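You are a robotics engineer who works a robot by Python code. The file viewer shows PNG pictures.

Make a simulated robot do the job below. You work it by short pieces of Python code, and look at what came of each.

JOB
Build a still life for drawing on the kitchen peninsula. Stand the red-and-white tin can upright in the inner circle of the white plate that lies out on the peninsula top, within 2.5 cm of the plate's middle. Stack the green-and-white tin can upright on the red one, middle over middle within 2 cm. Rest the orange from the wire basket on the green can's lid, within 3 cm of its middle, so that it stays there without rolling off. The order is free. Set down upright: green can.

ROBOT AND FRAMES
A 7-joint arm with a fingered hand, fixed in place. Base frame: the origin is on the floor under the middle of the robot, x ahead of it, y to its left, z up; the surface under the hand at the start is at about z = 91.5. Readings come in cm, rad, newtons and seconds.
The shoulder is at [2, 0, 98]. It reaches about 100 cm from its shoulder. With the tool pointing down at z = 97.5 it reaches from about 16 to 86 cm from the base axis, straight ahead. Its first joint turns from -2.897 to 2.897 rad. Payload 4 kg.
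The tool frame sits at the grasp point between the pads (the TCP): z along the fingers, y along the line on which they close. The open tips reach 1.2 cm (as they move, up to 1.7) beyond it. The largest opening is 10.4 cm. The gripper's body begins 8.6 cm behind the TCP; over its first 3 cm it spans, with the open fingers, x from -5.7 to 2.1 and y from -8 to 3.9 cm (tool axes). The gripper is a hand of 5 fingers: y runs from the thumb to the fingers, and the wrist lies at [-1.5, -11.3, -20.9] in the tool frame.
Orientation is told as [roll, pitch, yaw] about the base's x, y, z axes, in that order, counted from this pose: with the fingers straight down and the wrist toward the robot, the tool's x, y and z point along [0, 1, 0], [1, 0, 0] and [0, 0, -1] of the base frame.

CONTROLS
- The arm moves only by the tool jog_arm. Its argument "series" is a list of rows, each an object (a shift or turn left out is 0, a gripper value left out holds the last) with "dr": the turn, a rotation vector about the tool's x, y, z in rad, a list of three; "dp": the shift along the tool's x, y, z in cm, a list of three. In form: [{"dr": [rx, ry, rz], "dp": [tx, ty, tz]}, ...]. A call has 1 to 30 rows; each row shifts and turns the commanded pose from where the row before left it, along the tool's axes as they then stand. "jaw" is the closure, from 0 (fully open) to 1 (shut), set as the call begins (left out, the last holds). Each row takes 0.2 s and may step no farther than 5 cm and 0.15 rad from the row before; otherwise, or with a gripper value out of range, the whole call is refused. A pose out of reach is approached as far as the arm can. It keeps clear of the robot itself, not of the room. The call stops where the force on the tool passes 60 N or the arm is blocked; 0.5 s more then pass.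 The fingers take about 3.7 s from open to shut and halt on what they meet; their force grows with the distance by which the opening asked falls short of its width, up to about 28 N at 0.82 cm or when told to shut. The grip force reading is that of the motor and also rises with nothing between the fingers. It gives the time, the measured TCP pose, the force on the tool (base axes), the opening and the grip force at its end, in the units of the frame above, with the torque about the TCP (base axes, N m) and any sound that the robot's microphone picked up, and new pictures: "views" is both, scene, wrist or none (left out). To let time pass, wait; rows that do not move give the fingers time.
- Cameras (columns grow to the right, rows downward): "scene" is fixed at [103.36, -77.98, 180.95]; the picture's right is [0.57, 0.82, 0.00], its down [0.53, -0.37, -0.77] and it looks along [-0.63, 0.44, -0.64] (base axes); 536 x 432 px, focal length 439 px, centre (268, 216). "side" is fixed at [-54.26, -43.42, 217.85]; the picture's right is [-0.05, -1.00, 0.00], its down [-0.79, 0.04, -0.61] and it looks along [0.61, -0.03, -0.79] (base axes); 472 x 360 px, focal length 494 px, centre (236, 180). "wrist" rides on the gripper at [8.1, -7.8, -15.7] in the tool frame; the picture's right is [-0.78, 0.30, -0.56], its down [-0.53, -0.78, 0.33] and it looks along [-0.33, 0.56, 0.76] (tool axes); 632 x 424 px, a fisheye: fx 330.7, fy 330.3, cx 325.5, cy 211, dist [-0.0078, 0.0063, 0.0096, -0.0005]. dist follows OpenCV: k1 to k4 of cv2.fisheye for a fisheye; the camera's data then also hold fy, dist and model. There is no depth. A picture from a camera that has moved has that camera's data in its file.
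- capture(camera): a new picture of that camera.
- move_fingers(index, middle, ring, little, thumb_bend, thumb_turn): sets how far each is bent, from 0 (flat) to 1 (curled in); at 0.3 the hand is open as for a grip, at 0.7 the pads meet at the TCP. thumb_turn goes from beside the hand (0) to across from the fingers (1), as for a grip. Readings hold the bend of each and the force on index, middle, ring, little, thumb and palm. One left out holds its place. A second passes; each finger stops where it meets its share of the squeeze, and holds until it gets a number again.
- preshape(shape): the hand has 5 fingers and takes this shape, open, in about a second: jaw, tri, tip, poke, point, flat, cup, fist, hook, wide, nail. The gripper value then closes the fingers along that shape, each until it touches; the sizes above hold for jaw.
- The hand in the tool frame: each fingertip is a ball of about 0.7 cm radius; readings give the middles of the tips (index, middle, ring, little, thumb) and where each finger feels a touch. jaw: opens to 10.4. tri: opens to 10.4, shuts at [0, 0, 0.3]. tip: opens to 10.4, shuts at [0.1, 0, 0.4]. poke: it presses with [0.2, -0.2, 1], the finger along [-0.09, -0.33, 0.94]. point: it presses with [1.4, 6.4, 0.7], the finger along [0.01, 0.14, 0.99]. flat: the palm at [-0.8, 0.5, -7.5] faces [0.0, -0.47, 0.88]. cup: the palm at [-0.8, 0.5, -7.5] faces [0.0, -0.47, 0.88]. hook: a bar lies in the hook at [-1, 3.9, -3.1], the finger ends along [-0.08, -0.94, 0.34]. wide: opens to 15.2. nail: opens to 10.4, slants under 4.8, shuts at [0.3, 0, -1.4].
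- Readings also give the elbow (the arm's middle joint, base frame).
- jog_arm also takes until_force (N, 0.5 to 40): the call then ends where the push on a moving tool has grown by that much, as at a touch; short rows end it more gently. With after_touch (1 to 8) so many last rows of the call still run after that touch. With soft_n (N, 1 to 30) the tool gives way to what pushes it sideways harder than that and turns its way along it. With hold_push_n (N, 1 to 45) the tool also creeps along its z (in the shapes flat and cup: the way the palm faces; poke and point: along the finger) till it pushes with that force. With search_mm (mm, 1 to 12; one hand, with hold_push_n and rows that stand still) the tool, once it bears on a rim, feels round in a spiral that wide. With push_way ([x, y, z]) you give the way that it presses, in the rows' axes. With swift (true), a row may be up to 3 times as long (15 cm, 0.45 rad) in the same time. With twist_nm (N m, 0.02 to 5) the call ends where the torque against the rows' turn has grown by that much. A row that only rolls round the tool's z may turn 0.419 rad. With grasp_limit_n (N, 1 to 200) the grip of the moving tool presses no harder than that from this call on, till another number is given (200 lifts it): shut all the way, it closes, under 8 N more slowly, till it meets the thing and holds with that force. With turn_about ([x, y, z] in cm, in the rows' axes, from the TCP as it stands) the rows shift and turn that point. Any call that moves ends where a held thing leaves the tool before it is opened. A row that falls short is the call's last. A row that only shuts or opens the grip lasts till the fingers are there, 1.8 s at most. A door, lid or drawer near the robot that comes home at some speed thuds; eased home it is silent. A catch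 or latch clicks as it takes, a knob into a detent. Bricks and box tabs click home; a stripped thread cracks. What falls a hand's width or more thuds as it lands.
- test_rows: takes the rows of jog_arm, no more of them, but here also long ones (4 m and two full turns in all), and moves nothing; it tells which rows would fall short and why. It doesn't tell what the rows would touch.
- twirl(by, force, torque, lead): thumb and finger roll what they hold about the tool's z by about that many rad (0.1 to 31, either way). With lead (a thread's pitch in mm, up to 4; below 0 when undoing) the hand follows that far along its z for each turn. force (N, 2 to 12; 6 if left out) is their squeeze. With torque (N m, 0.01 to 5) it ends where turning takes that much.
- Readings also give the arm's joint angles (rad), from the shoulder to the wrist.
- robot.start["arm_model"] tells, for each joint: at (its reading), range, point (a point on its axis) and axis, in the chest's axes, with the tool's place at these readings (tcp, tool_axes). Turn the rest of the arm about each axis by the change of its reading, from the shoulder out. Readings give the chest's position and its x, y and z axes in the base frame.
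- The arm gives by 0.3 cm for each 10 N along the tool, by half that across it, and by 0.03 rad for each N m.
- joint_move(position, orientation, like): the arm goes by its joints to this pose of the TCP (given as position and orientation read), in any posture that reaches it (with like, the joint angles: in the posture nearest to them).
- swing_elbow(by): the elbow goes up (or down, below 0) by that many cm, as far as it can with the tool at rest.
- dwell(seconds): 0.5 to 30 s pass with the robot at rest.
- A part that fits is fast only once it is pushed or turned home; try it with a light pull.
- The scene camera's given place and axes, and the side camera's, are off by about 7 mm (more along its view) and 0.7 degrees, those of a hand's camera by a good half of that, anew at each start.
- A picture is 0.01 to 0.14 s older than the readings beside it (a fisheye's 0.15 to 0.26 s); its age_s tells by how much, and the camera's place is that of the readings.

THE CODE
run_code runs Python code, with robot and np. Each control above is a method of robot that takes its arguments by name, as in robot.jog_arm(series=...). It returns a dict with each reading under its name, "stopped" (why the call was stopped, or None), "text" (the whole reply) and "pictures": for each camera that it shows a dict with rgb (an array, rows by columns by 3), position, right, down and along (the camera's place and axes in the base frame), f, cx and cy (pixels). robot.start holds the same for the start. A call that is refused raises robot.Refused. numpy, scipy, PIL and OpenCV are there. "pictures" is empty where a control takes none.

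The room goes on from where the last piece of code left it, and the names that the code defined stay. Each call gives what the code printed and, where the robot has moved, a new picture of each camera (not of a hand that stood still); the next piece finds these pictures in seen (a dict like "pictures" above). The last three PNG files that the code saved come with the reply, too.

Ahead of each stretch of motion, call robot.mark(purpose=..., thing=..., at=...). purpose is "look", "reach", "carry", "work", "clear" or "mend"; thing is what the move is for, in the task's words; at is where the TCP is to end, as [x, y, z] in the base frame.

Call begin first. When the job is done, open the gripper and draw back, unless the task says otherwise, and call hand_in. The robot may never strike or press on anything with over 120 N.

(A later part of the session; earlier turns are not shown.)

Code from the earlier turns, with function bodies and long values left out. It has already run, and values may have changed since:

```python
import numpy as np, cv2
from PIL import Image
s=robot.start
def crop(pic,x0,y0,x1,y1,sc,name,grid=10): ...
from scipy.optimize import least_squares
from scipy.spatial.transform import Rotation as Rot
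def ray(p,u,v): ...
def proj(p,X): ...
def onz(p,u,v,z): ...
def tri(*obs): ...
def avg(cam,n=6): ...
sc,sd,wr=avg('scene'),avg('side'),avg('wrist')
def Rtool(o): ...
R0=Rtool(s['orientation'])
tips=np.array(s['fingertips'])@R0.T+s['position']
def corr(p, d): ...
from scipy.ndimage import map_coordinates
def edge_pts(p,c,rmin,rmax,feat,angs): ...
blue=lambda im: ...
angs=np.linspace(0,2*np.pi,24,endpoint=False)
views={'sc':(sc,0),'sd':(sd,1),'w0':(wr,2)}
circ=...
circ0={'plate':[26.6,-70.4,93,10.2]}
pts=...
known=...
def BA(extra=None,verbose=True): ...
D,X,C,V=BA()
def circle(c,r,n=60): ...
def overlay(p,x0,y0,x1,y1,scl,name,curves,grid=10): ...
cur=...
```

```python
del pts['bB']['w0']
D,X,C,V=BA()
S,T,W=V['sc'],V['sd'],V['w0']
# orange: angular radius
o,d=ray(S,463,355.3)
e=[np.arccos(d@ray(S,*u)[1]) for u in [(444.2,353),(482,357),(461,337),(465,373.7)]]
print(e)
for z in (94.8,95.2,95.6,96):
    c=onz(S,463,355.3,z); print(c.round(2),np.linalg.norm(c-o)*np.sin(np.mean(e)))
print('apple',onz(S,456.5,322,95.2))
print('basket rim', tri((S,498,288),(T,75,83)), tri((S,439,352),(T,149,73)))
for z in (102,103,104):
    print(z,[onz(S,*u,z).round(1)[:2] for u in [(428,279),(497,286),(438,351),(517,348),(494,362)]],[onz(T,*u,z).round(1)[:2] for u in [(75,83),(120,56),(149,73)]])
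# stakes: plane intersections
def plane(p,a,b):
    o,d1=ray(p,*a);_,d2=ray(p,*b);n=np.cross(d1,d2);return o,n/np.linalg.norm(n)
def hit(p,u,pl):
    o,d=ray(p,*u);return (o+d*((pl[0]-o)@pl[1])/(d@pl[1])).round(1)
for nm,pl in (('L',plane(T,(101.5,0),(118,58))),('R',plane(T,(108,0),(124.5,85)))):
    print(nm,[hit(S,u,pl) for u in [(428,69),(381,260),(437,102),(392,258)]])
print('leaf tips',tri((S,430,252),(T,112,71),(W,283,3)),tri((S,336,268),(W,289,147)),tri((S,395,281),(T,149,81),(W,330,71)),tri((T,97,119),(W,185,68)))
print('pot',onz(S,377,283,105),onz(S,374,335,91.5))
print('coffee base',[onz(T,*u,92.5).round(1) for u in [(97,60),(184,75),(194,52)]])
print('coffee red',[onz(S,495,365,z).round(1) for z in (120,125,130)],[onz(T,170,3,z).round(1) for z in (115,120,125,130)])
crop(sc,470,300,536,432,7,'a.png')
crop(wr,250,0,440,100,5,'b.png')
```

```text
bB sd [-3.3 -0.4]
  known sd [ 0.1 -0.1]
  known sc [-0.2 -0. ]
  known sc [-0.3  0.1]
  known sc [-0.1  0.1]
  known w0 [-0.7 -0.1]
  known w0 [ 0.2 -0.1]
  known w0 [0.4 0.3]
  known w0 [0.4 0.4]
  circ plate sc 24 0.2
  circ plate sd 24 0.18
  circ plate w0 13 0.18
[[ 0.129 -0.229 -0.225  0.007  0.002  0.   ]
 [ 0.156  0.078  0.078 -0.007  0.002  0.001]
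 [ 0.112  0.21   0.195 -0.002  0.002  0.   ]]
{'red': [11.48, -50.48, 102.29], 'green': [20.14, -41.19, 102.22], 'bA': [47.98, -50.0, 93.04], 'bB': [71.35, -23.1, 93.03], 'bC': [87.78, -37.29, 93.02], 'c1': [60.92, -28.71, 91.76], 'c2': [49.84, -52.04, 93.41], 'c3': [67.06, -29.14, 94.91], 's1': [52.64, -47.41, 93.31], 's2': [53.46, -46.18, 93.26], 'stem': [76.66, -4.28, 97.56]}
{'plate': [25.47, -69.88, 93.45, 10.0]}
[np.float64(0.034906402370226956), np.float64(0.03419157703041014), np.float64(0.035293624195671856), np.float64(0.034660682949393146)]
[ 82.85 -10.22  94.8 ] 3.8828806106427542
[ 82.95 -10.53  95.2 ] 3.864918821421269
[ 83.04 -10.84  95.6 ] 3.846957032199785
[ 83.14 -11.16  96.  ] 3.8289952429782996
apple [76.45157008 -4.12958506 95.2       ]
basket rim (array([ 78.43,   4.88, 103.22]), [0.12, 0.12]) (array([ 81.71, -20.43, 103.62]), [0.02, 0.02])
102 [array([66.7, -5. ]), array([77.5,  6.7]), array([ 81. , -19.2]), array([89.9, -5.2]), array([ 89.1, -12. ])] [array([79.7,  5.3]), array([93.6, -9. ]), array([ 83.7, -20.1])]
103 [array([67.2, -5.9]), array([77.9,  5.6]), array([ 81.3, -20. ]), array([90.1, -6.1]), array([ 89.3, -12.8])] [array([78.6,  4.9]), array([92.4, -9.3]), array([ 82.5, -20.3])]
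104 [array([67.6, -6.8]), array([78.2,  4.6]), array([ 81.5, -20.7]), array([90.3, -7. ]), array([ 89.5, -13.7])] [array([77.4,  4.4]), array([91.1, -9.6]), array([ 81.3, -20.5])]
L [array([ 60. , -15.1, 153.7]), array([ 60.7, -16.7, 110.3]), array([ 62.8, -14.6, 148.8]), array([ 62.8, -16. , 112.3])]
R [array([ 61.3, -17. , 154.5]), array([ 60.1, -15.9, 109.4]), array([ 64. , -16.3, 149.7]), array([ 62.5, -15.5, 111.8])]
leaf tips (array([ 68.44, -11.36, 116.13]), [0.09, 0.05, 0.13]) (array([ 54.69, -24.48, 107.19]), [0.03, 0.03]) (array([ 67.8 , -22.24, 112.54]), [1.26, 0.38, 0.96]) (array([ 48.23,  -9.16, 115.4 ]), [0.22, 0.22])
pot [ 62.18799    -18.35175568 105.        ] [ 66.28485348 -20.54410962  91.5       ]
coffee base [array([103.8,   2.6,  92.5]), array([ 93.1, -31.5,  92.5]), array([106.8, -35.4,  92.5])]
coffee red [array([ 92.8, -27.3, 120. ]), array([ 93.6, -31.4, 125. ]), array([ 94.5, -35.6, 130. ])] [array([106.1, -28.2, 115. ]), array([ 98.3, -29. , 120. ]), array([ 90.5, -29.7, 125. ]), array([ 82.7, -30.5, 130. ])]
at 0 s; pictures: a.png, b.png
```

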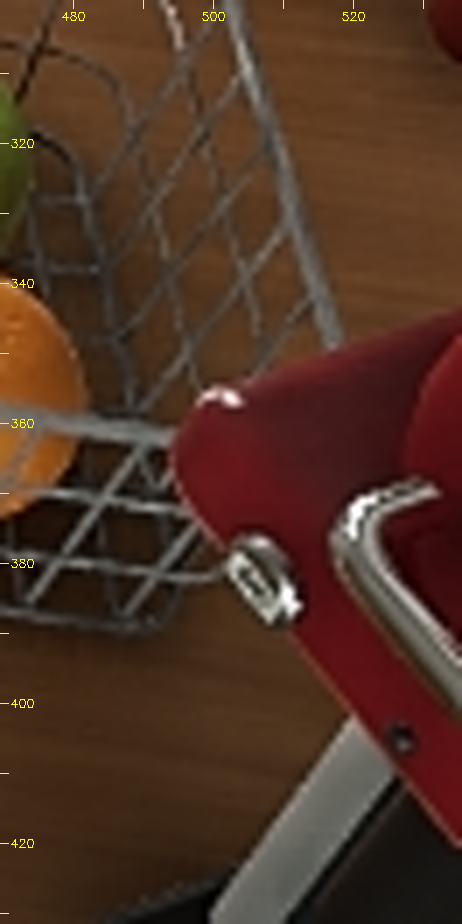

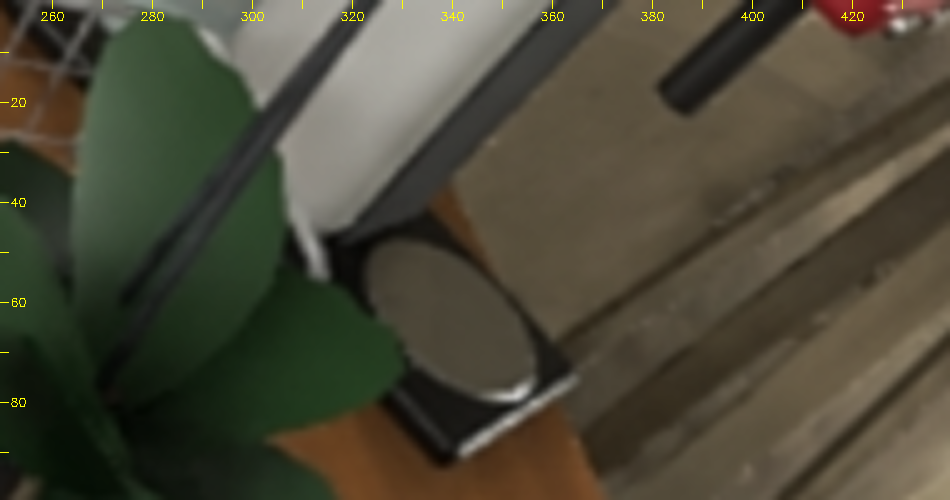

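```python
from scipy.interpolate import CubicSpline, PchipInterpolator
from scipy.spatial.transform import Slerp
last=robot.start
def pose(r=None):
    r=r or last
    return np.array(r['position'],float),Rtool(r['orientation'])
def rows_from(poses,start=None):
    p,R=start or pose(); rows=[]
    for q,Q in poses:
        rows.append({'dp':(R.T@(q-p)).tolist(),'dr':Rot.from_matrix(R.T@Q).as_rotvec().tolist()}); p,R=q,Q
    return rows
def path(wps,v=4.0,w=0.13,start=None,ramp=2.5):
    # smooth path through waypoints [(p,R),...], trapezoid speed
    p0,R0_=start or pose()
    Ps=np.array([p0]+[np.array(a,float) for a,b in wps]); Rs=Rot.from_matrix([R0_]+[b for a,b in wps])
    rv=(Rs*Rs[0].inv()).as_rotvec()
    seg=np.maximum(np.linalg.norm(np.diff(Ps,axis=0),axis=1)/v,np.linalg.norm(np.diff(rv,axis=0),axis=1)/w)
    t=np.r_[0,np.cumsum(seg)]; f=PchipInterpolator(t,np.c_[Ps,rv])
    tt=np.linspace(0,t[-1],600); Y=f(tt)
    ds=np.maximum(np.linalg.norm(np.diff(Y[:,:3],axis=0),axis=1)/v,np.linalg.norm(np.diff(Y[:,3:],axis=0),axis=1)/w); sL=np.r_[0,np.cumsum(ds)]
    n=1
    while True:
        k=np.arange(n)+0.5; sp=np.minimum(1,np.minimum(k,n-k)/ramp+0.1)
        if sp.sum()>=sL[-1]: break
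        n+=1
    ss=np.cumsum(sp)/sp.sum()*sL[-1]; Y=f(np.interp(ss,sL,tt))
    return [(y[:3],Rot.from_rotvec(y[3:]).as_matrix()@R0_) for y in Y]
def show(r):
    print({k:r.get(k) for k in ('t','stopped','position','orientation','ft_force','moment','opening','grasp_force','finger forces','fingertips','joint angles','elbow')})
def go(wps,v=4.0,w=0.13,**kw):
    global last
    rows=rows_from(path(wps,v,w))
    last=robot.jog_arm(series=rows,**kw); print(len(rows),'rows'); print(last['text']); return last
Rc=Rtool([0,0,np.radians(-70)])
red=X['red'].copy(); green=X['green'].copy(); plate=C['plate'][:2].copy()
off=np.array([-0.3,0,0])
tgt=np.r_[red[:2],107]-Rc@off
wps=[(tgt+[3.5,4.5,6],Rtool([0,0,np.radians(-60)])),(tgt,Rc)]
t_=robot.test_rows(series=rows_from(path(wps))); print(t_['text'])
print(np.array([p for p,_ in path(wps)]).round(1))
```

```text
every row is in reach
fingertips at the last pose, as now bent (base frame): [[14.3, -55.6, 106.7], [12.7, -56.3, 106.6], [11.1, -56.9, 107.0], [9.7, -57.2, 108.9], [9.8, -44.8, 106.8]]
[[ 32.4 -26.7 124.8]
 [ 31.1 -28.1 124.5]
 [ 29.1 -30.1 123.9]
 [ 27.1 -32.3 123. ]
 [ 25.1 -34.5 121.9]
 [ 23.1 -36.7 120.4]
 [ 21.  -39.1 118.7]
 [ 18.9 -41.6 116.8]
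 [ 16.8 -44.  114.7]
 [ 14.9 -46.4 112.5]
 [ 13.2 -48.4 109.9]
 [ 12.2 -49.8 107.9]
 [ 11.8 -50.4 107. ]]
at 0 s; pictures: scene, wrist, side
```

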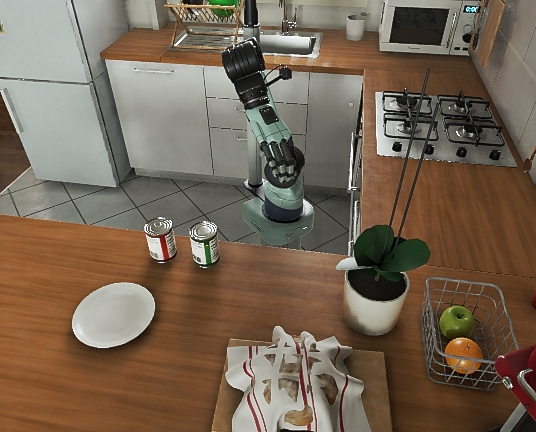

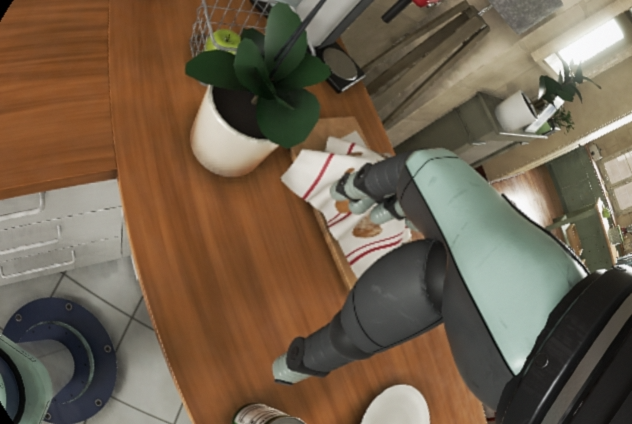

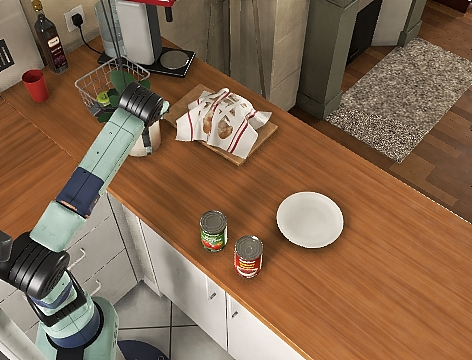

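```python
robot.mark(purpose='reach',thing='red-and-white tin can',at=[float(tgt[0]),float(tgt[1]),99.5])
go(wps);
```

```text
13 rows
t: 4.3
position: [11.72, -50.45, 106.96]
orientation: [0.003, 0.005, -1.219]
ft_force: [0.4, 0.1, -0.3]
moment: [0.0, 0.04, 0.03]
opening: 10.37
grasp_force: 0.1
shape: jaw
bend: [0.3, 0.3, 0.3, 0.3, 0.3, 0.97]
finger forces: [0.0, 0.0, 0.0, 0.0, 0.0, 0.1]
fingertips: [[0.65, 5.78, 0.35], [-1.19, 5.93, 0.41], [-2.83, 5.92, 0.02], [-4.23, 5.68, -1.88], [-0.02, -5.9, 0.22]]
joint angles: [0.522, 0.169, -1.061, 1.689, 0.478, 0.794, -0.548]
elbow: [7.72, -3.21, 135.34]
joints allow a turn about the tool's z of: [2.443, -1.92]
chest position: [-0.02, -0.02, 98.02]
chest axes: [[1.0, 0.0, 0.0], [0.0, 1.0, 0.0], [0.0, 0.0, 1.0]]
at 4 s; pictures: scene, wrist, side
```

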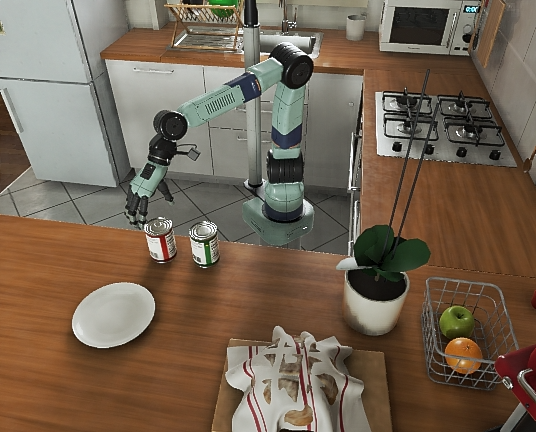

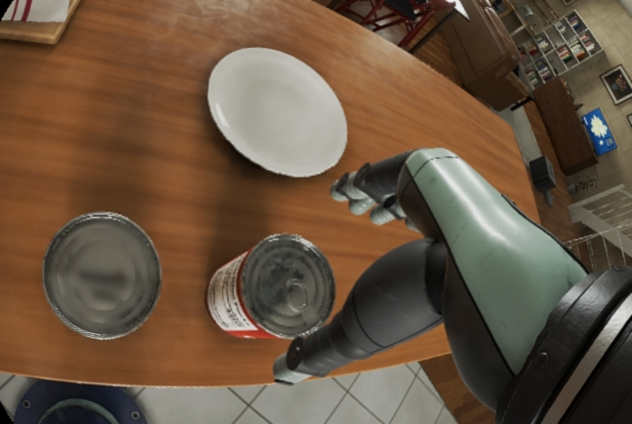

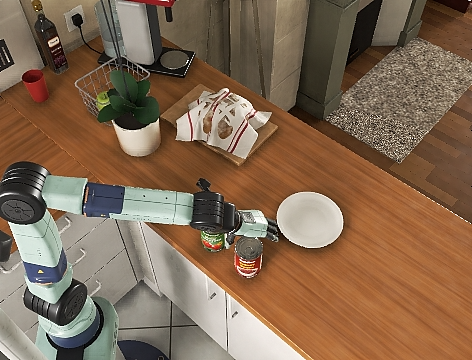

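```python
w1=avg('wrist',3); sd1=avg('side',4); sc1=avg('scene',3)
cur=[circle(X[n],3.7) for n in('red','green')]+[circle([*X[n][:2],91.5],3.7) for n in('red','green')]+[circle(C['plate'],C['plate'][3])]+[X['bA'][None]]
overlay(corr(w1,D[2]),0,0,400,400,3,'a.png',cur,grid=20)
crop(sd1,60,30,200,170,8,'b.png')
```

```text
at 4 s; pictures: a.png, b.png
```

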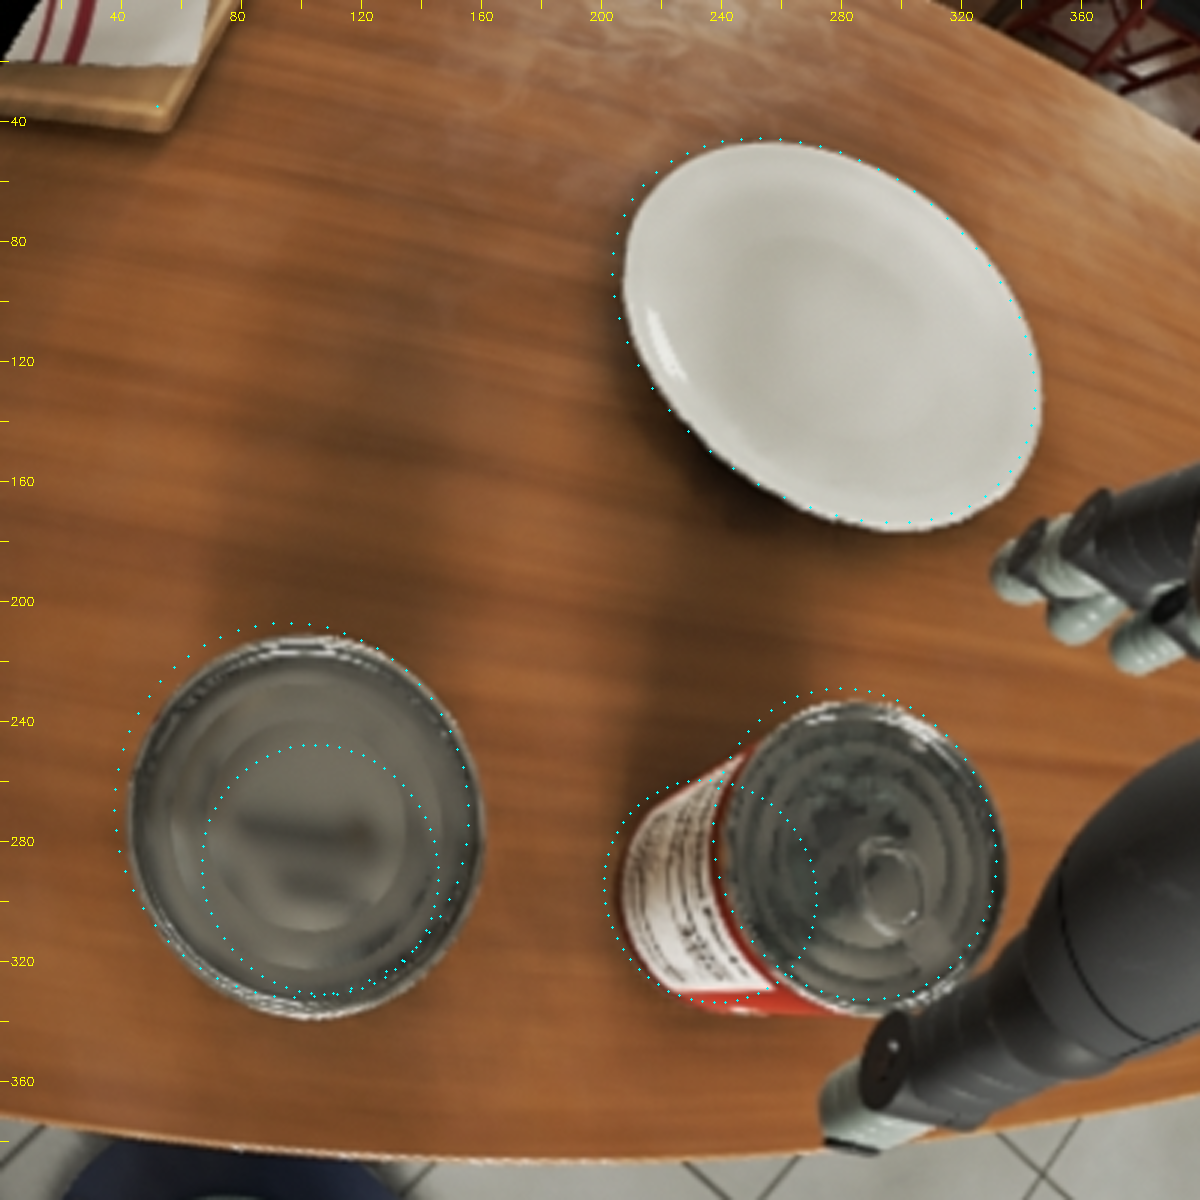

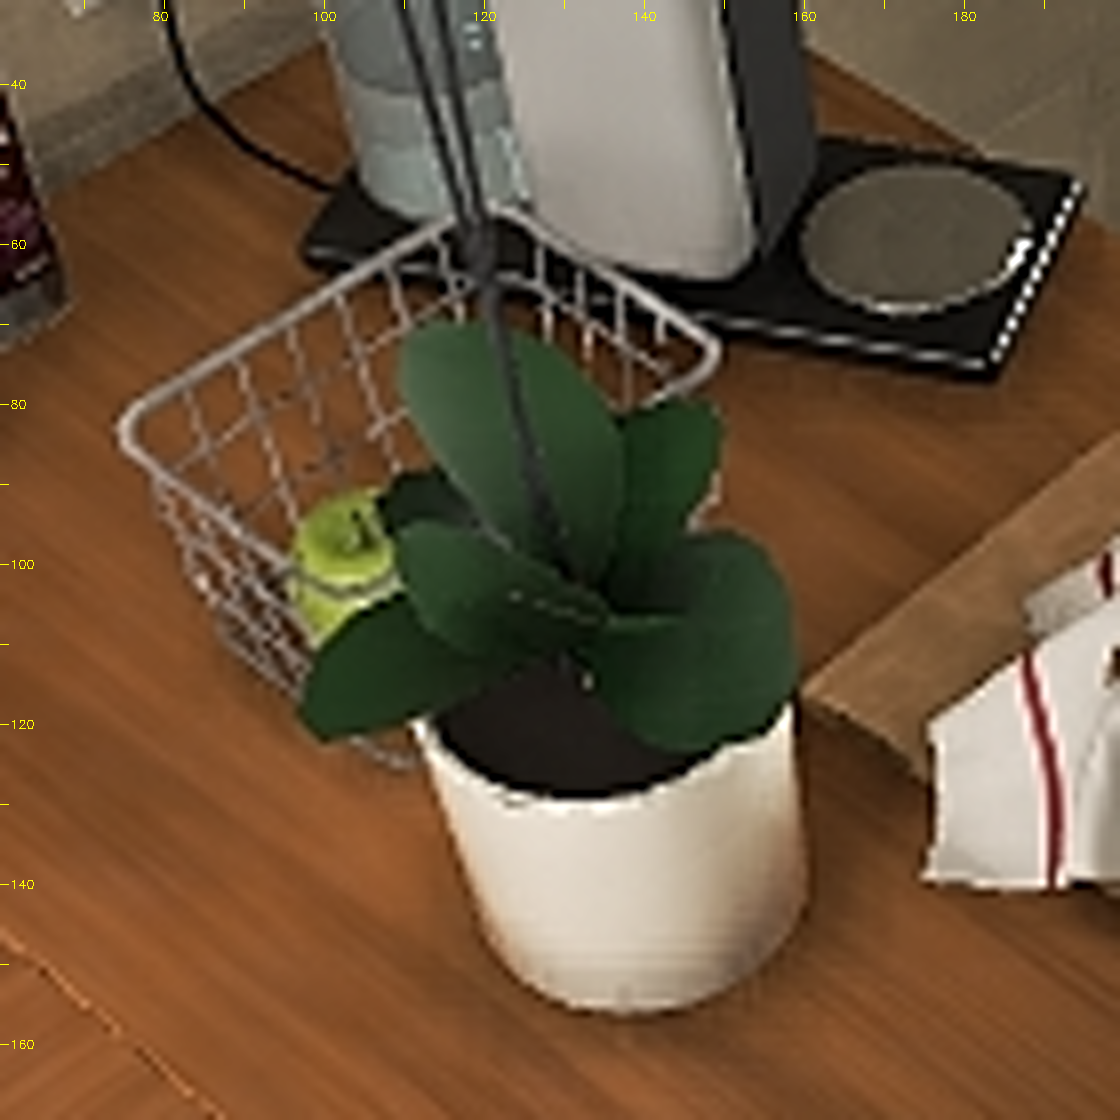

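```python
views['w1']=(w1,2)
pts['bB']['sd']=(159.3,116)
circ['plate']['w1']=edge_pts(w1,(277,112),15,100,blue,angs)
pts['red']['w1']=(288.8,285.3); pts['green']['w1']=(101.8,275.3)
pts['c2']['w1']=(65.5,21.3); pts['s1']['w1']=(23,20.5); pts['s2']['w1']=(12,20)
D,X,C,V=BA()
cur=[circle(X[n],3.75) for n in('red','green')]+[circle([*X[n][:2],91.5],3.65) for n in('red','green')]+[circle(C['plate'],C['plate'][3])]+[X['bA'][None]]
overlay(V['w1'],0,0,400,400,3,'a.png',cur,grid=20)
p_,R_=pose(); tp=np.array(last['fingertips'])@R_.T+p_
overlay(corr(sc1,D[0]),110,160,230,280,7,'b.png',cur+[tp])
overlay(corr(sd1,D[1]),190,170,310,290,7,'c.png',cur+[tp])
```

```text
known sd [ 0.4 -1. ]
  known sc [-0.2  0.1]
  known sc [-0.3  0.3]
  known sc [-0.1  0.2]
  known w0 [-0.1  0.3]
  known w0 [0.7 0.1]
  known w0 [0.7 0.4]
  known w0 [ 1.2 -0.5]
  circ plate sc 24 0.19
  circ plate sd 24 0.19
  circ plate w0 13 0.26
  circ plate w1 24 0.35
[[ 0.037 -0.328 -0.451  0.006  0.003  0.004]
 [-0.019  0.096 -0.494 -0.009  0.003  0.002]
 [ 0.122  0.07   0.039 -0.008 -0.001 -0.001]]
{'red': [11.12, -50.33, 102.06], 'green': [19.72, -41.08, 102.03], 'bA': [47.71, -50.05, 92.74], 'bB': [71.3, -23.04, 92.71], 'bC': [87.71, -37.37, 92.7], 'c1': [60.8, -28.73, 91.47], 'c2': [49.54, -52.15, 93.11], 'c3': [66.97, -29.17, 94.62], 's1': [52.45, -47.51, 93.11], 's2': [53.3, -46.3, 93.1], 'stem': [76.7, -4.21, 97.2]}
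{'plate': [25.09, -70.0, 93.35, 10.04]}
at 4 s; pictures: a.png, b.png, c.png
```

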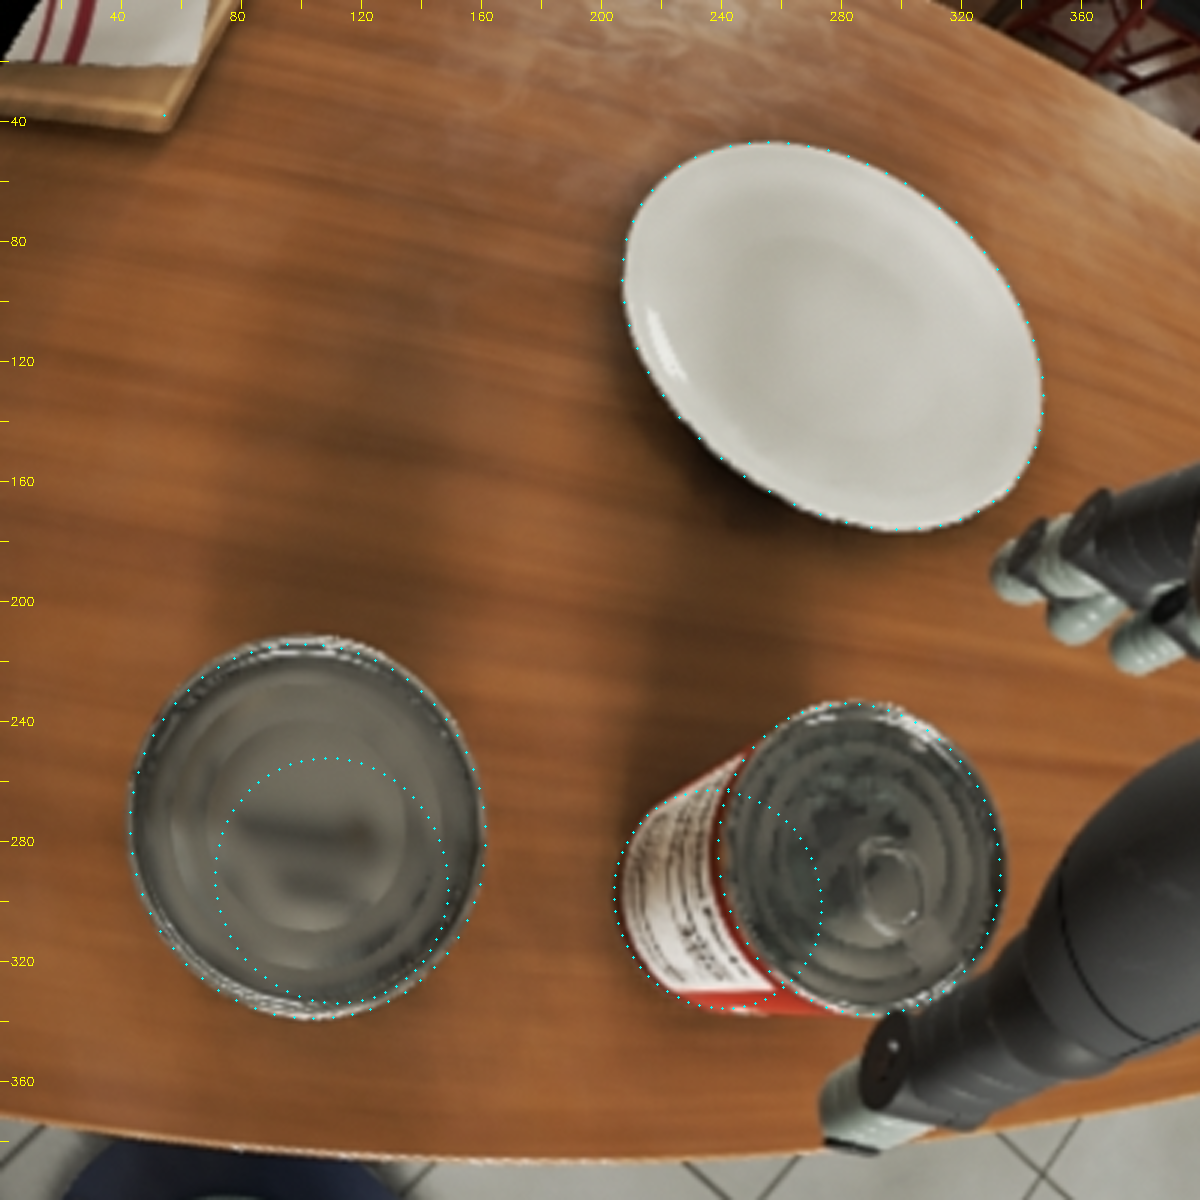

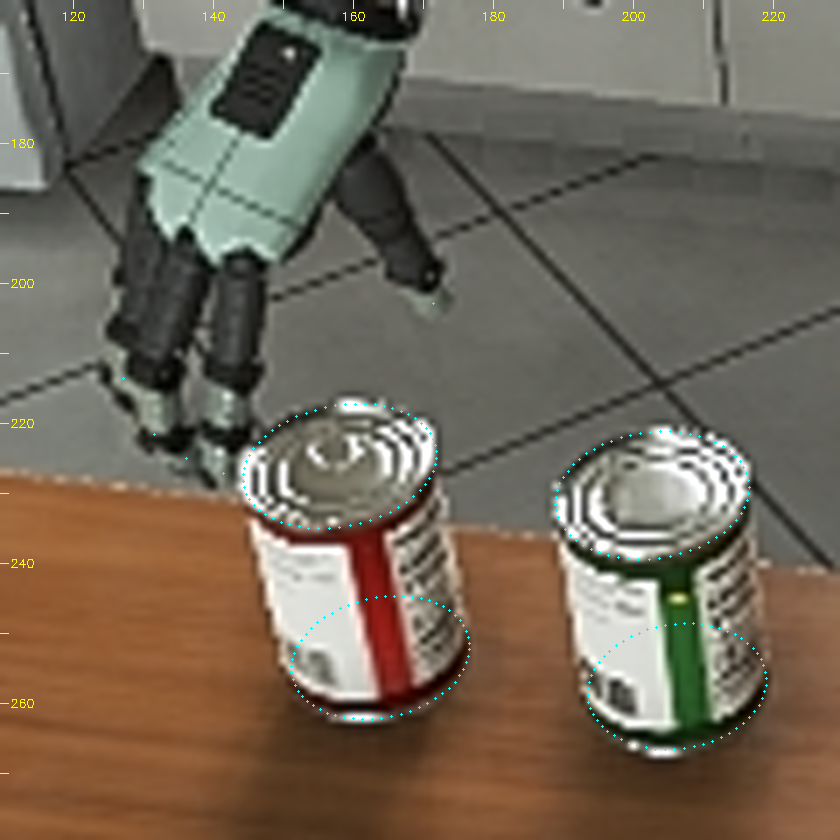

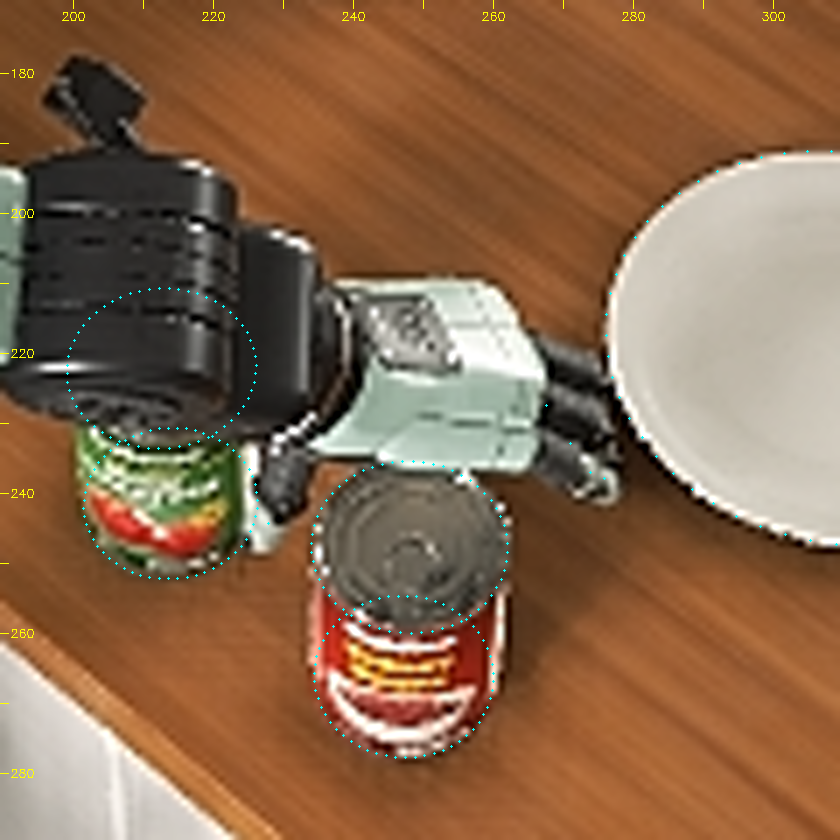

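```python
def totool(p,u,x,r=None):
    p_,R_=pose(r); o,d=ray(p,*u); o=R_.T@(o-p_); d=R_.T@d; return (o+d*(x-o[0])/d[0]).round(2)
def tri_tool(*obs):
    p_,R_=pose(); Y,e=tri(*obs); return (R_.T@(Y-p_)).round(2),e
S1=corr(sc1,D[0]); T1=corr(sd1,D[1])
print('IP',tri_tool((V['w1'],297,350),(S1,171,198.5)))
print('mid',tri_tool((V['w1'],355,322),(S1,166,192)))
print('base',tri_tool((V['w1'],420,283),(S1,161,184)))
print('inner',[totool(V['w1'],u,0)[1:] for u in [(275,356),(296,337),(328,324),(345,299),(370,266),(410,243)]])
print('outer',[totool(V['w1'],u,0)[1:] for u in [(290,384),(323,376),(360,358),(400,342),(440,322)]])
print('index inner',[totool(V['w1'],u,0.7)[1:] for u in [(340,200),(358,200),(380,201),(398,195)]])
print('scene thumb inner',[totool(S1,u,0)[1:] for u in [(168.5,203),(165,198),(163,193.5),(159,188),(157.5,185)]])
print('scene index inner',[totool(S1,u,0.7)[1:] for u in [(143.5,227),(145.5,221),(146.5,212),(147.5,200),(152,196)]])
```

```text
IP (array([ 0.65, -5.53, -1.82]), [0.02, 0.02])
mid (array([ 0.51, -4.18, -4.99]), [0.23, 0.23])
base (array([ 0.63, -3.05, -8.32]), [0.18, 0.18])
inner [array([-5.76,  1.73]), array([-4.56,  0.07]), array([-3.92, -2.63]), array([-2.69, -3.39]), array([-1.17, -4.62]), array([-0.64, -6.99])]
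outer [array([-7.14, -1.05]), array([-6.47, -3.58]), array([-5.57, -5.66]), array([-4.96, -7.59]), array([-4.38, -9.2 ])]
index inner [array([ 4.08, -0.74]), array([ 3.08, -2.91]), array([ 2.04, -5.04]), array([ 1.8 , -6.36])]
scene thumb inner [array([-4.89, -0.4 ]), array([-4.05, -2.66]), array([-3.69, -4.4 ]), array([-2.76, -6.78]), array([-2.48, -7.91])]
scene index inner [array([5.2 , 0.69]), array([ 4.17, -0.64]), array([ 3.23, -3.03]), array([ 2.1 , -6.22]), array([ 0.47, -6.48])]
at 4 s; pictures: none, as the robot has not moved
```

```python
red=X['red'].copy(); green=X['green'].copy(); plate=C['plate'][:2].copy()
off=np.array([-0.2,0,0])
tgt=np.r_[red[:2],100.4]-Rc@off
robot.mark(purpose='reach',thing='red-and-white tin can',at=tgt.tolist())
go([(tgt,Rc)],v=2.0)
Z=[{'dp':[0,0,0],'dr':[0,0,0]}]
last=robot.jog_arm(series=Z*2,jaw=0.42); print(last['text'])
```

```text
6 rows
t: 6.1
position: [11.53, -50.26, 100.66]
orientation: [-0.003, -0.001, -1.231]
ft_force: [0.4, 0.1, -0.5]
moment: [0.02, 0.03, 0.0]
opening: 10.37
grasp_force: 0.1
shape: jaw
bend: [0.3, 0.3, 0.3, 0.3, 0.3, 0.97]
finger forces: [0.0, 0.0, 0.0, 0.1, 0.0, 0.0]
fingertips: [[0.65, 5.78, 0.35], [-1.19, 5.93, 0.41], [-2.83, 5.92, 0.02], [-4.23, 5.68, -1.88], [-0.02, -5.9, 0.22]]
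joint angles: [0.597, 0.22, -0.988, 1.822, 0.613, 0.641, -0.682]
elbow: [8.93, -4.54, 135.13]
joints allow a turn about the tool's z of: [2.793, -2.443]
chest position: [-0.02, -0.02, 98.02]
chest axes: [[1.0, 0.0, 0.0], [0.0, 1.0, 0.0], [0.0, 0.0, 1.0]]
t: 7.7
position: [11.53, -50.24, 100.65]
orientation: [-0.003, -0.001, -1.231]
ft_force: [-0.6, 0.1, 0.0]
mean force: [-0.2, 0.65, 0.01]
moment: [-0.03, -0.03, -0.03]
opening: 6.53
grasp_force: 22.2
shape: jaw
bend: [0.42, 0.42, 0.46, 0.47, 0.48, 0.99]
finger forces: [15.0, 8.3, 0.0, 0.0, 24.1, 0.0]
fingertips: [[0.67, 4.35, 0.47], [-1.04, 4.3, 0.35], [-2.63, 3.75, -0.05], [-4.22, 3.98, -1.19], [0.1, -3.89, 0.34]]
touch: [[0.43, 3.89, 0.51], [-0.97, 3.86, 0.42], -, -, [-0.03, -3.42, 0.27]]
joint angles: [0.597, 0.218, -0.988, 1.822, 0.611, 0.639, -0.681]
elbow: [9.04, -4.64, 135.19]
joints allow a turn about the tool's z of: [2.793, -2.443]
chest position: [-0.02, -0.02, 98.02]
chest axes: [[1.0, 0.0, 0.0], [0.0, 1.0, 0.0], [0.0, 0.0, 1.0]]
at 8 s; pictures: scene, wrist, side
```

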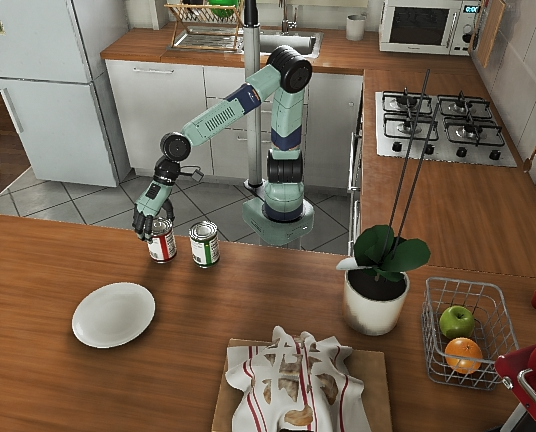

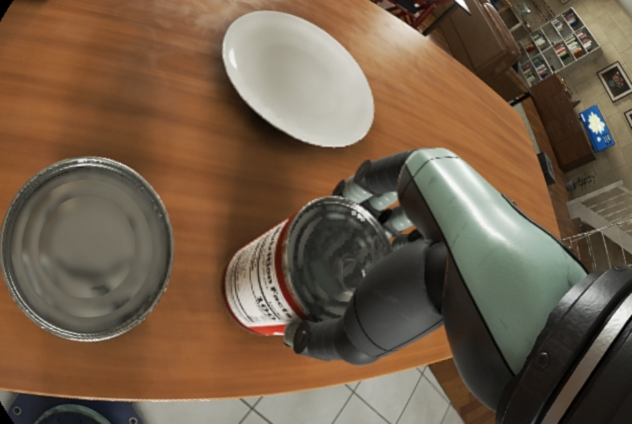

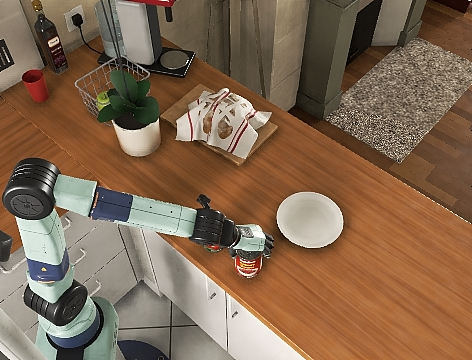

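```python
w2=seen['wrist']; g_red=last
pg,Rg=pose()
offr=np.array([-0.2,0.22,0])
tp=np.r_[plate,pg[2]+2.8]-Rg@offr
robot.mark(purpose='carry',thing='red-and-white tin can',at=[float(tp[0]),float(tp[1]),101.2])
d=tp-pg; d[2]=0
go([(pg+[0,0,3]+0.03*d,Rg),(pg+[0,0,6.5]+0.45*d,Rg),(pg+[0,0,5]+0.93*d,Rg),(tp,Rg)],v=3.0);
```

```text
12 rows
t: 10.6
position: [25.12, -69.8, 103.27]
orientation: [0.001, -0.003, -1.228]
ft_force: [-0.5, 0.0, -4.6]
moment: [0.01, 0.01, -0.01]
opening: 6.69
grasp_force: 21.5
shape: jaw
bend: [0.43, 0.42, 0.46, 0.47, 0.47, 1.0]
finger forces: [12.2, 6.4, 0.0, 0.0, 18.7, 0.1]
fingertips: [[0.72, 4.21, 0.42], [-1.04, 4.3, 0.35], [-2.63, 3.75, -0.05], [-4.22, 3.98, -1.19], [-0.04, -4.03, 0.34]]
touch: [[0.54, 3.98, 0.41], [-1.03, 3.89, 0.42], -, -, [-0.03, -3.44, 0.34]]
joint angles: [0.901, 0.806, -0.829, 0.962, 0.799, 0.958, -0.398]
elbow: [19.17, -21.38, 124.32]
joints allow a turn about the tool's z of: [1.396, -1.047]
chest position: [-0.02, -0.03, 98.02]
chest axes: [[1.0, 0.0, 0.0], [0.0, 1.0, 0.0001], [0.0, -0.0001, 1.0]]
at 11 s; pictures: scene, wrist, side
```

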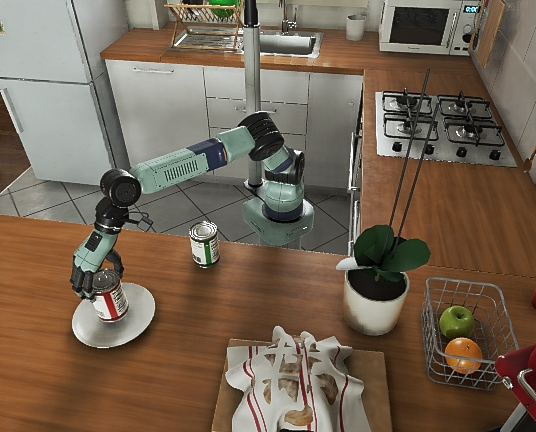

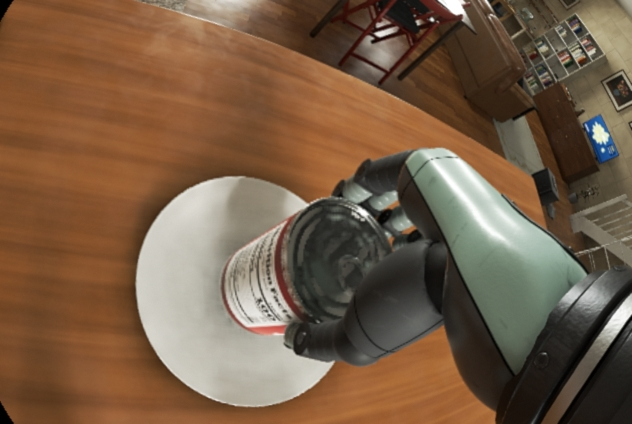

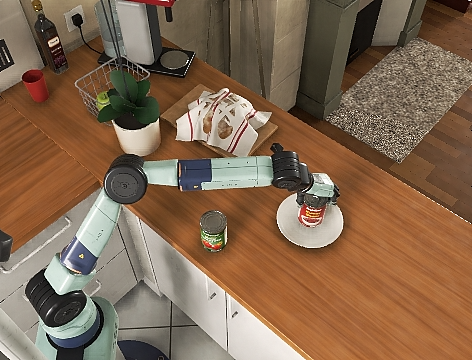

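```python
def fresh():
    return corr(avg('scene',3),D[0]),corr(avg('side',3),D[1]),corr(avg('wrist',3),D[2])
S_,T_,W_=fresh()
p_,R_=pose(); c=p_+R_@offr; top=c+[0,0,102.06-100.65]; bot=top-[0,0,10.56]
cur=[circle(top,3.75),circle(bot,3.65),circle(C['plate'],C['plate'][3])]
print(top,bot)
overlay(W_,120,160,420,424,4,'a.png',cur,grid=20);overlay(S_,60,240,170,360,7,'b.png',cur);overlay(T_,265,160,355,260,8,'c.png',cur)
```

```text
[ 25.00558312 -70.07442406 104.68046   ] [ 25.00558312 -70.07442406  94.12046   ]
at 11 s; pictures: a.png, b.png, c.png
```

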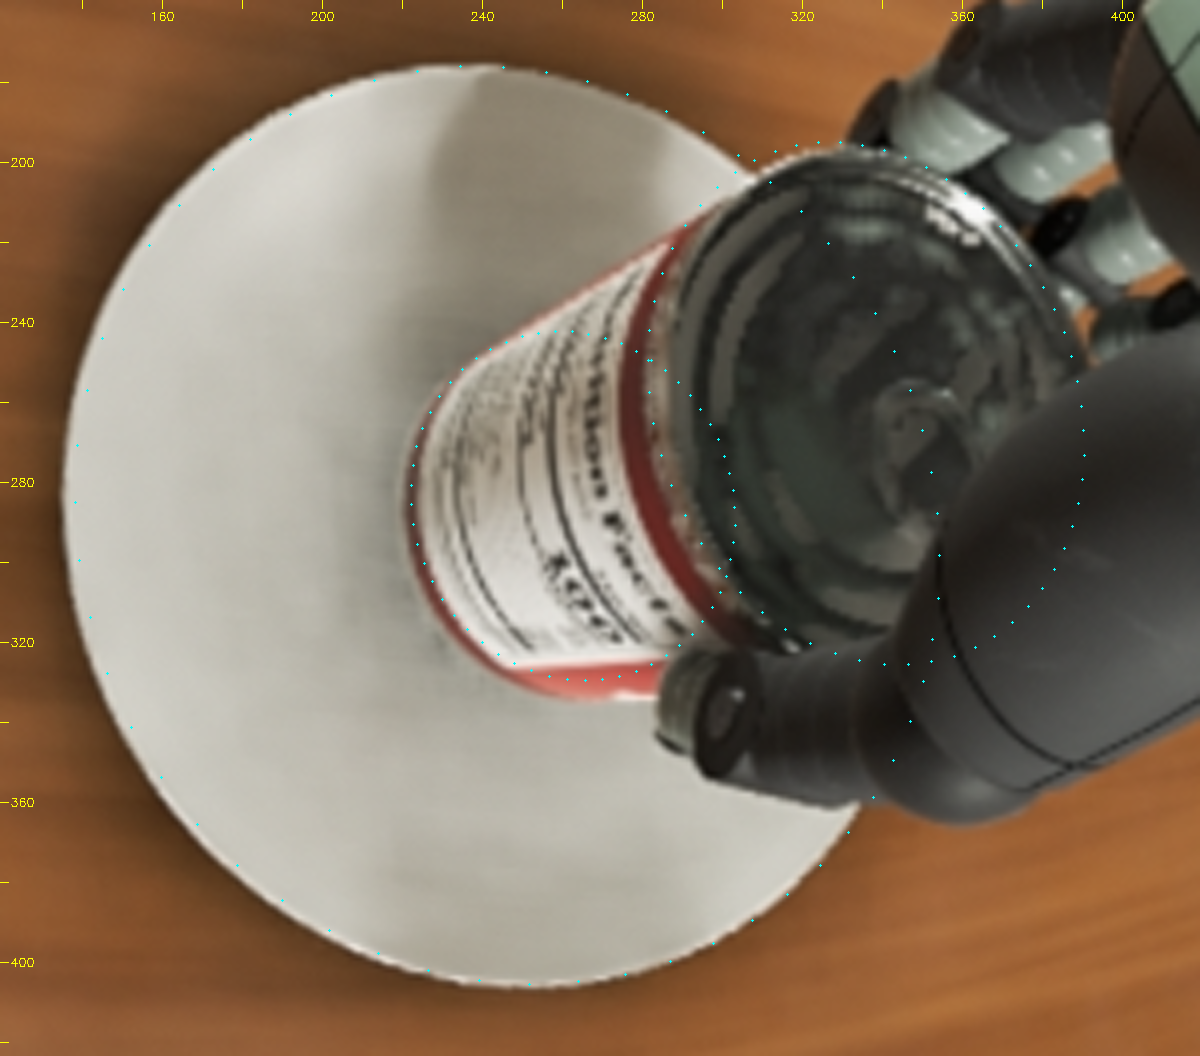

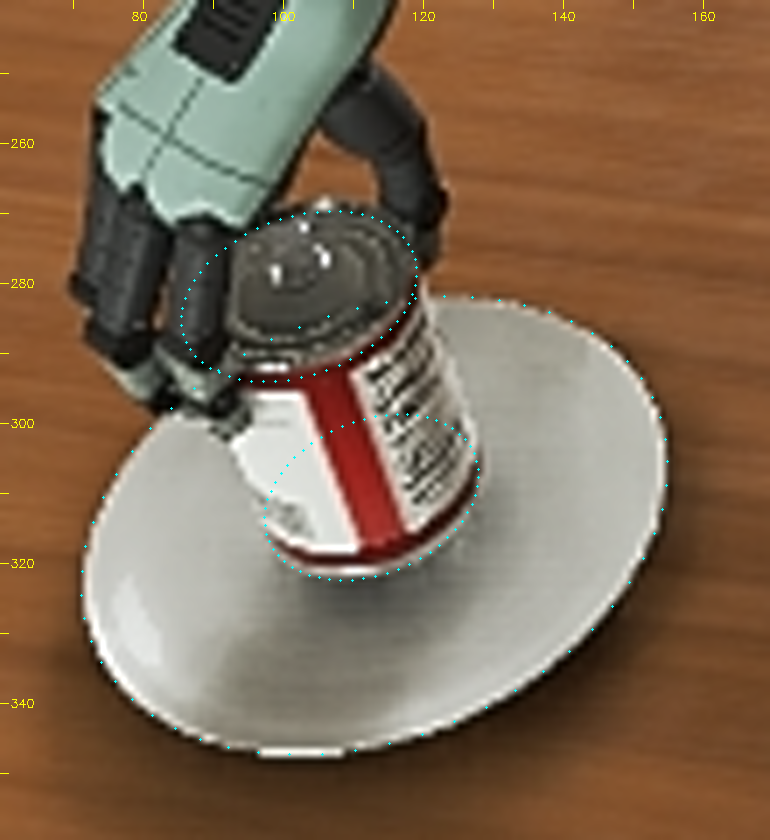

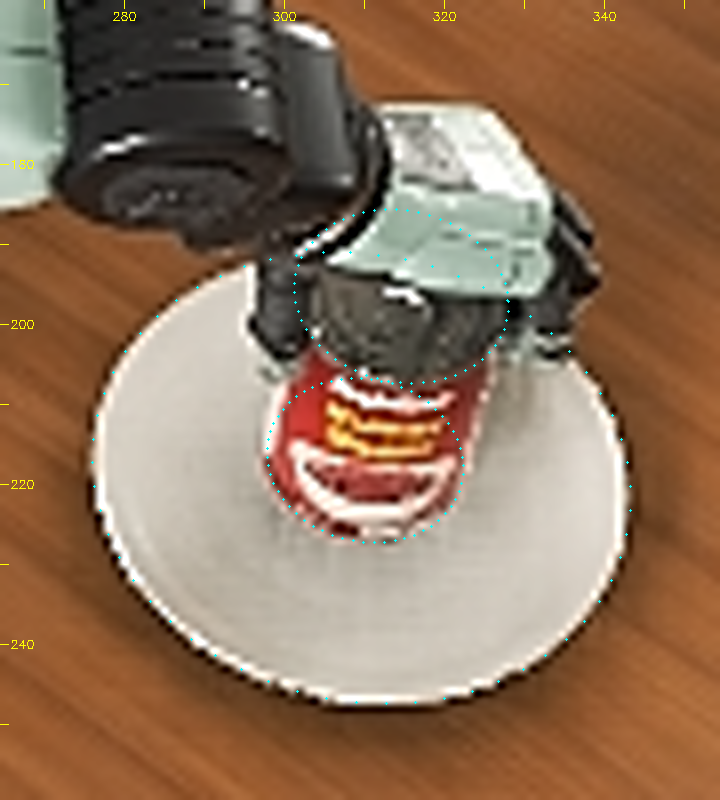

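```python
def down(steps,lat=(0,0),**kw):
    global last
    p,R=pose(); ps=[]; z=0
    for i,s_ in enumerate(steps):
        z+=s_; k=min(1,(i+1)/2); ps.append((p+[lat[0]*k,lat[1]*k,-z],R))
    last=robot.jog_arm(series=rows_from(ps),**kw); print(last['text'])
down([0.45,0.45,0.35]+[0.2]*9,until_force=3)
```

```text
t: 13.2
position: [25.03, -69.76, 101.18]
orientation: [0.001, -0.001, -1.228]
ft_force: [-0.1, -0.4, -1.6]
moment: [0.05, 0.04, -0.01]
opening: 6.69
grasp_force: 22.0
shape: jaw
bend: [0.43, 0.42, 0.46, 0.47, 0.47, 0.99]
finger forces: [12.7, 6.5, 0.0, 0.1, 18.7, 0.1]
fingertips: [[0.58, 4.31, 0.35], [-1.04, 4.3, 0.35], [-2.63, 3.75, -0.05], [-4.22, 3.98, -1.19], [0.06, -4.02, 0.32]]
touch: [[0.52, 3.87, 0.35], [-0.98, 3.93, 0.37], -, -, [-0.01, -3.48, 0.31]]
joint angles: [0.883, 0.822, -0.843, 1.005, 0.836, 0.92, -0.431]
elbow: [19.88, -21.49, 123.78]
joints allow a turn about the tool's z of: [1.396, -1.222]
chest position: [-0.02, -0.02, 98.02]
chest axes: [[1.0, 0.0, 0.0], [0.0, 1.0, 0.0], [0.0, 0.0, 1.0]]
stopped in row 10: the force on the tool changed by as much as was asked; the commanded pose now lies on the row's line, as far along as the tool got
at 13 s; pictures: scene, wrist, side
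```

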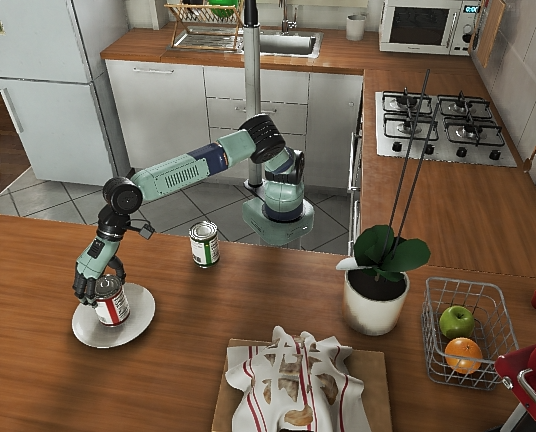

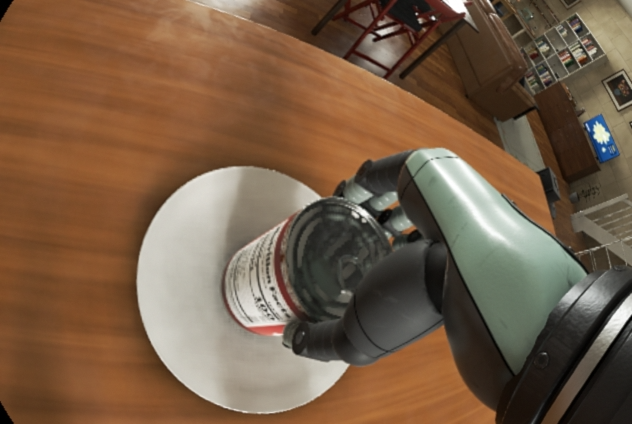

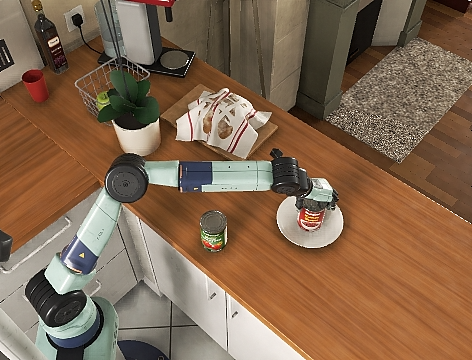

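```python
set_red=last
p_,R_=pose()
robot.mark(purpose='clear',thing='red-and-white tin can',at=(p_+[0,0,6]).tolist())
last=robot.jog_arm(series=Z,jaw=0.0); print(last['opening'],last['ft_force'],last['finger forces'])
go([(p_+[0,0,5.5],R_)],v=2.5)
S_,T_,W_=fresh(); w3=W_
c=p_+R_@offr; top=c+[0,0,102.06-100.65]; bot=top-[0,0,10.56]
cur=[circle(top,3.75),circle(bot,3.65),circle(C['plate'],C['plate'][3])]
overlay(W_,120,160,420,424,4,'a.png',cur,grid=20)
tgt=np.r_[green[:2],100.4]-Rc@np.array([-0.2,0.1,0])
robot.mark(purpose='reach',thing='green-and-white tin can',at=tgt.tolist())
p_,R_=pose(); d=tgt-p_; d[2]=0
wps=[(p_+0.45*d+[0,0,3],Rc),(tgt-0.04*d+[0,0,7],Rc),(tgt+[0,0,4],Rc),(tgt,Rc)]
print(np.array([p for p,_ in path(wps,3.0)]).round(1), top)
```

```text
9.77 [-0.1, 0.3, -0.9] [0.0, 0.1, 0.0, 0.1, 0.0, 0.0]
5 rows
t: 16.2
position: [25.2, -69.78, 106.71]
orientation: [0.001, -0.004, -1.228]
ft_force: [-0.5, 0.0, -0.5]
moment: [-0.01, -0.02, 0.0]
opening: 9.77
grasp_force: 0.0
shape: jaw
bend: [0.3, 0.3, 0.3, 0.3, 0.35, 0.97]
finger forces: [0.0, 0.1, 0.0, 0.0, 0.1, 0.0]
fingertips: [[0.61, 5.79, 0.36], [-1.11, 5.91, 0.45], [-2.84, 5.93, -0.04], [-4.24, 5.7, -1.94], [0.12, -5.88, 0.05]]
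joint angles: [0.911, 0.799, -0.86, 0.885, 0.794, 1.035, -0.365]
elbow: [18.8, -21.57, 124.26]
joints allow a turn about the tool's z of: [1.222, -1.047]
chest position: [-0.02, -0.02, 98.02]
chest axes: [[1.0, 0.0, 0.0], [0.0, 1.0, 0.0], [0.0, 0.0, 1.0]]
[[ 25.1 -69.  107. ]
 [ 24.7 -67.2 107.7]
 [ 24.2 -64.6 108.5]
 [ 23.8 -61.9 109.2]
 [ 23.3 -59.2 109.6]
 [ 22.8 -56.5 109.7]
 [ 22.2 -53.8 109.6]
 [ 21.7 -51.  109.4]
 [ 21.2 -48.3 109.1]
 [ 20.7 -45.6 108.6]
 [ 20.3 -43.  107.9]
 [ 19.9 -41.2 105.9]
 [ 19.9 -40.9 103.2]
 [ 19.9 -40.9 101.2]
 [ 19.9 -40.9 100.4]] [ 24.91558328 -70.03442452 102.59002   ]
at 17 s; pictures: scene, wrist, side, a.png
```

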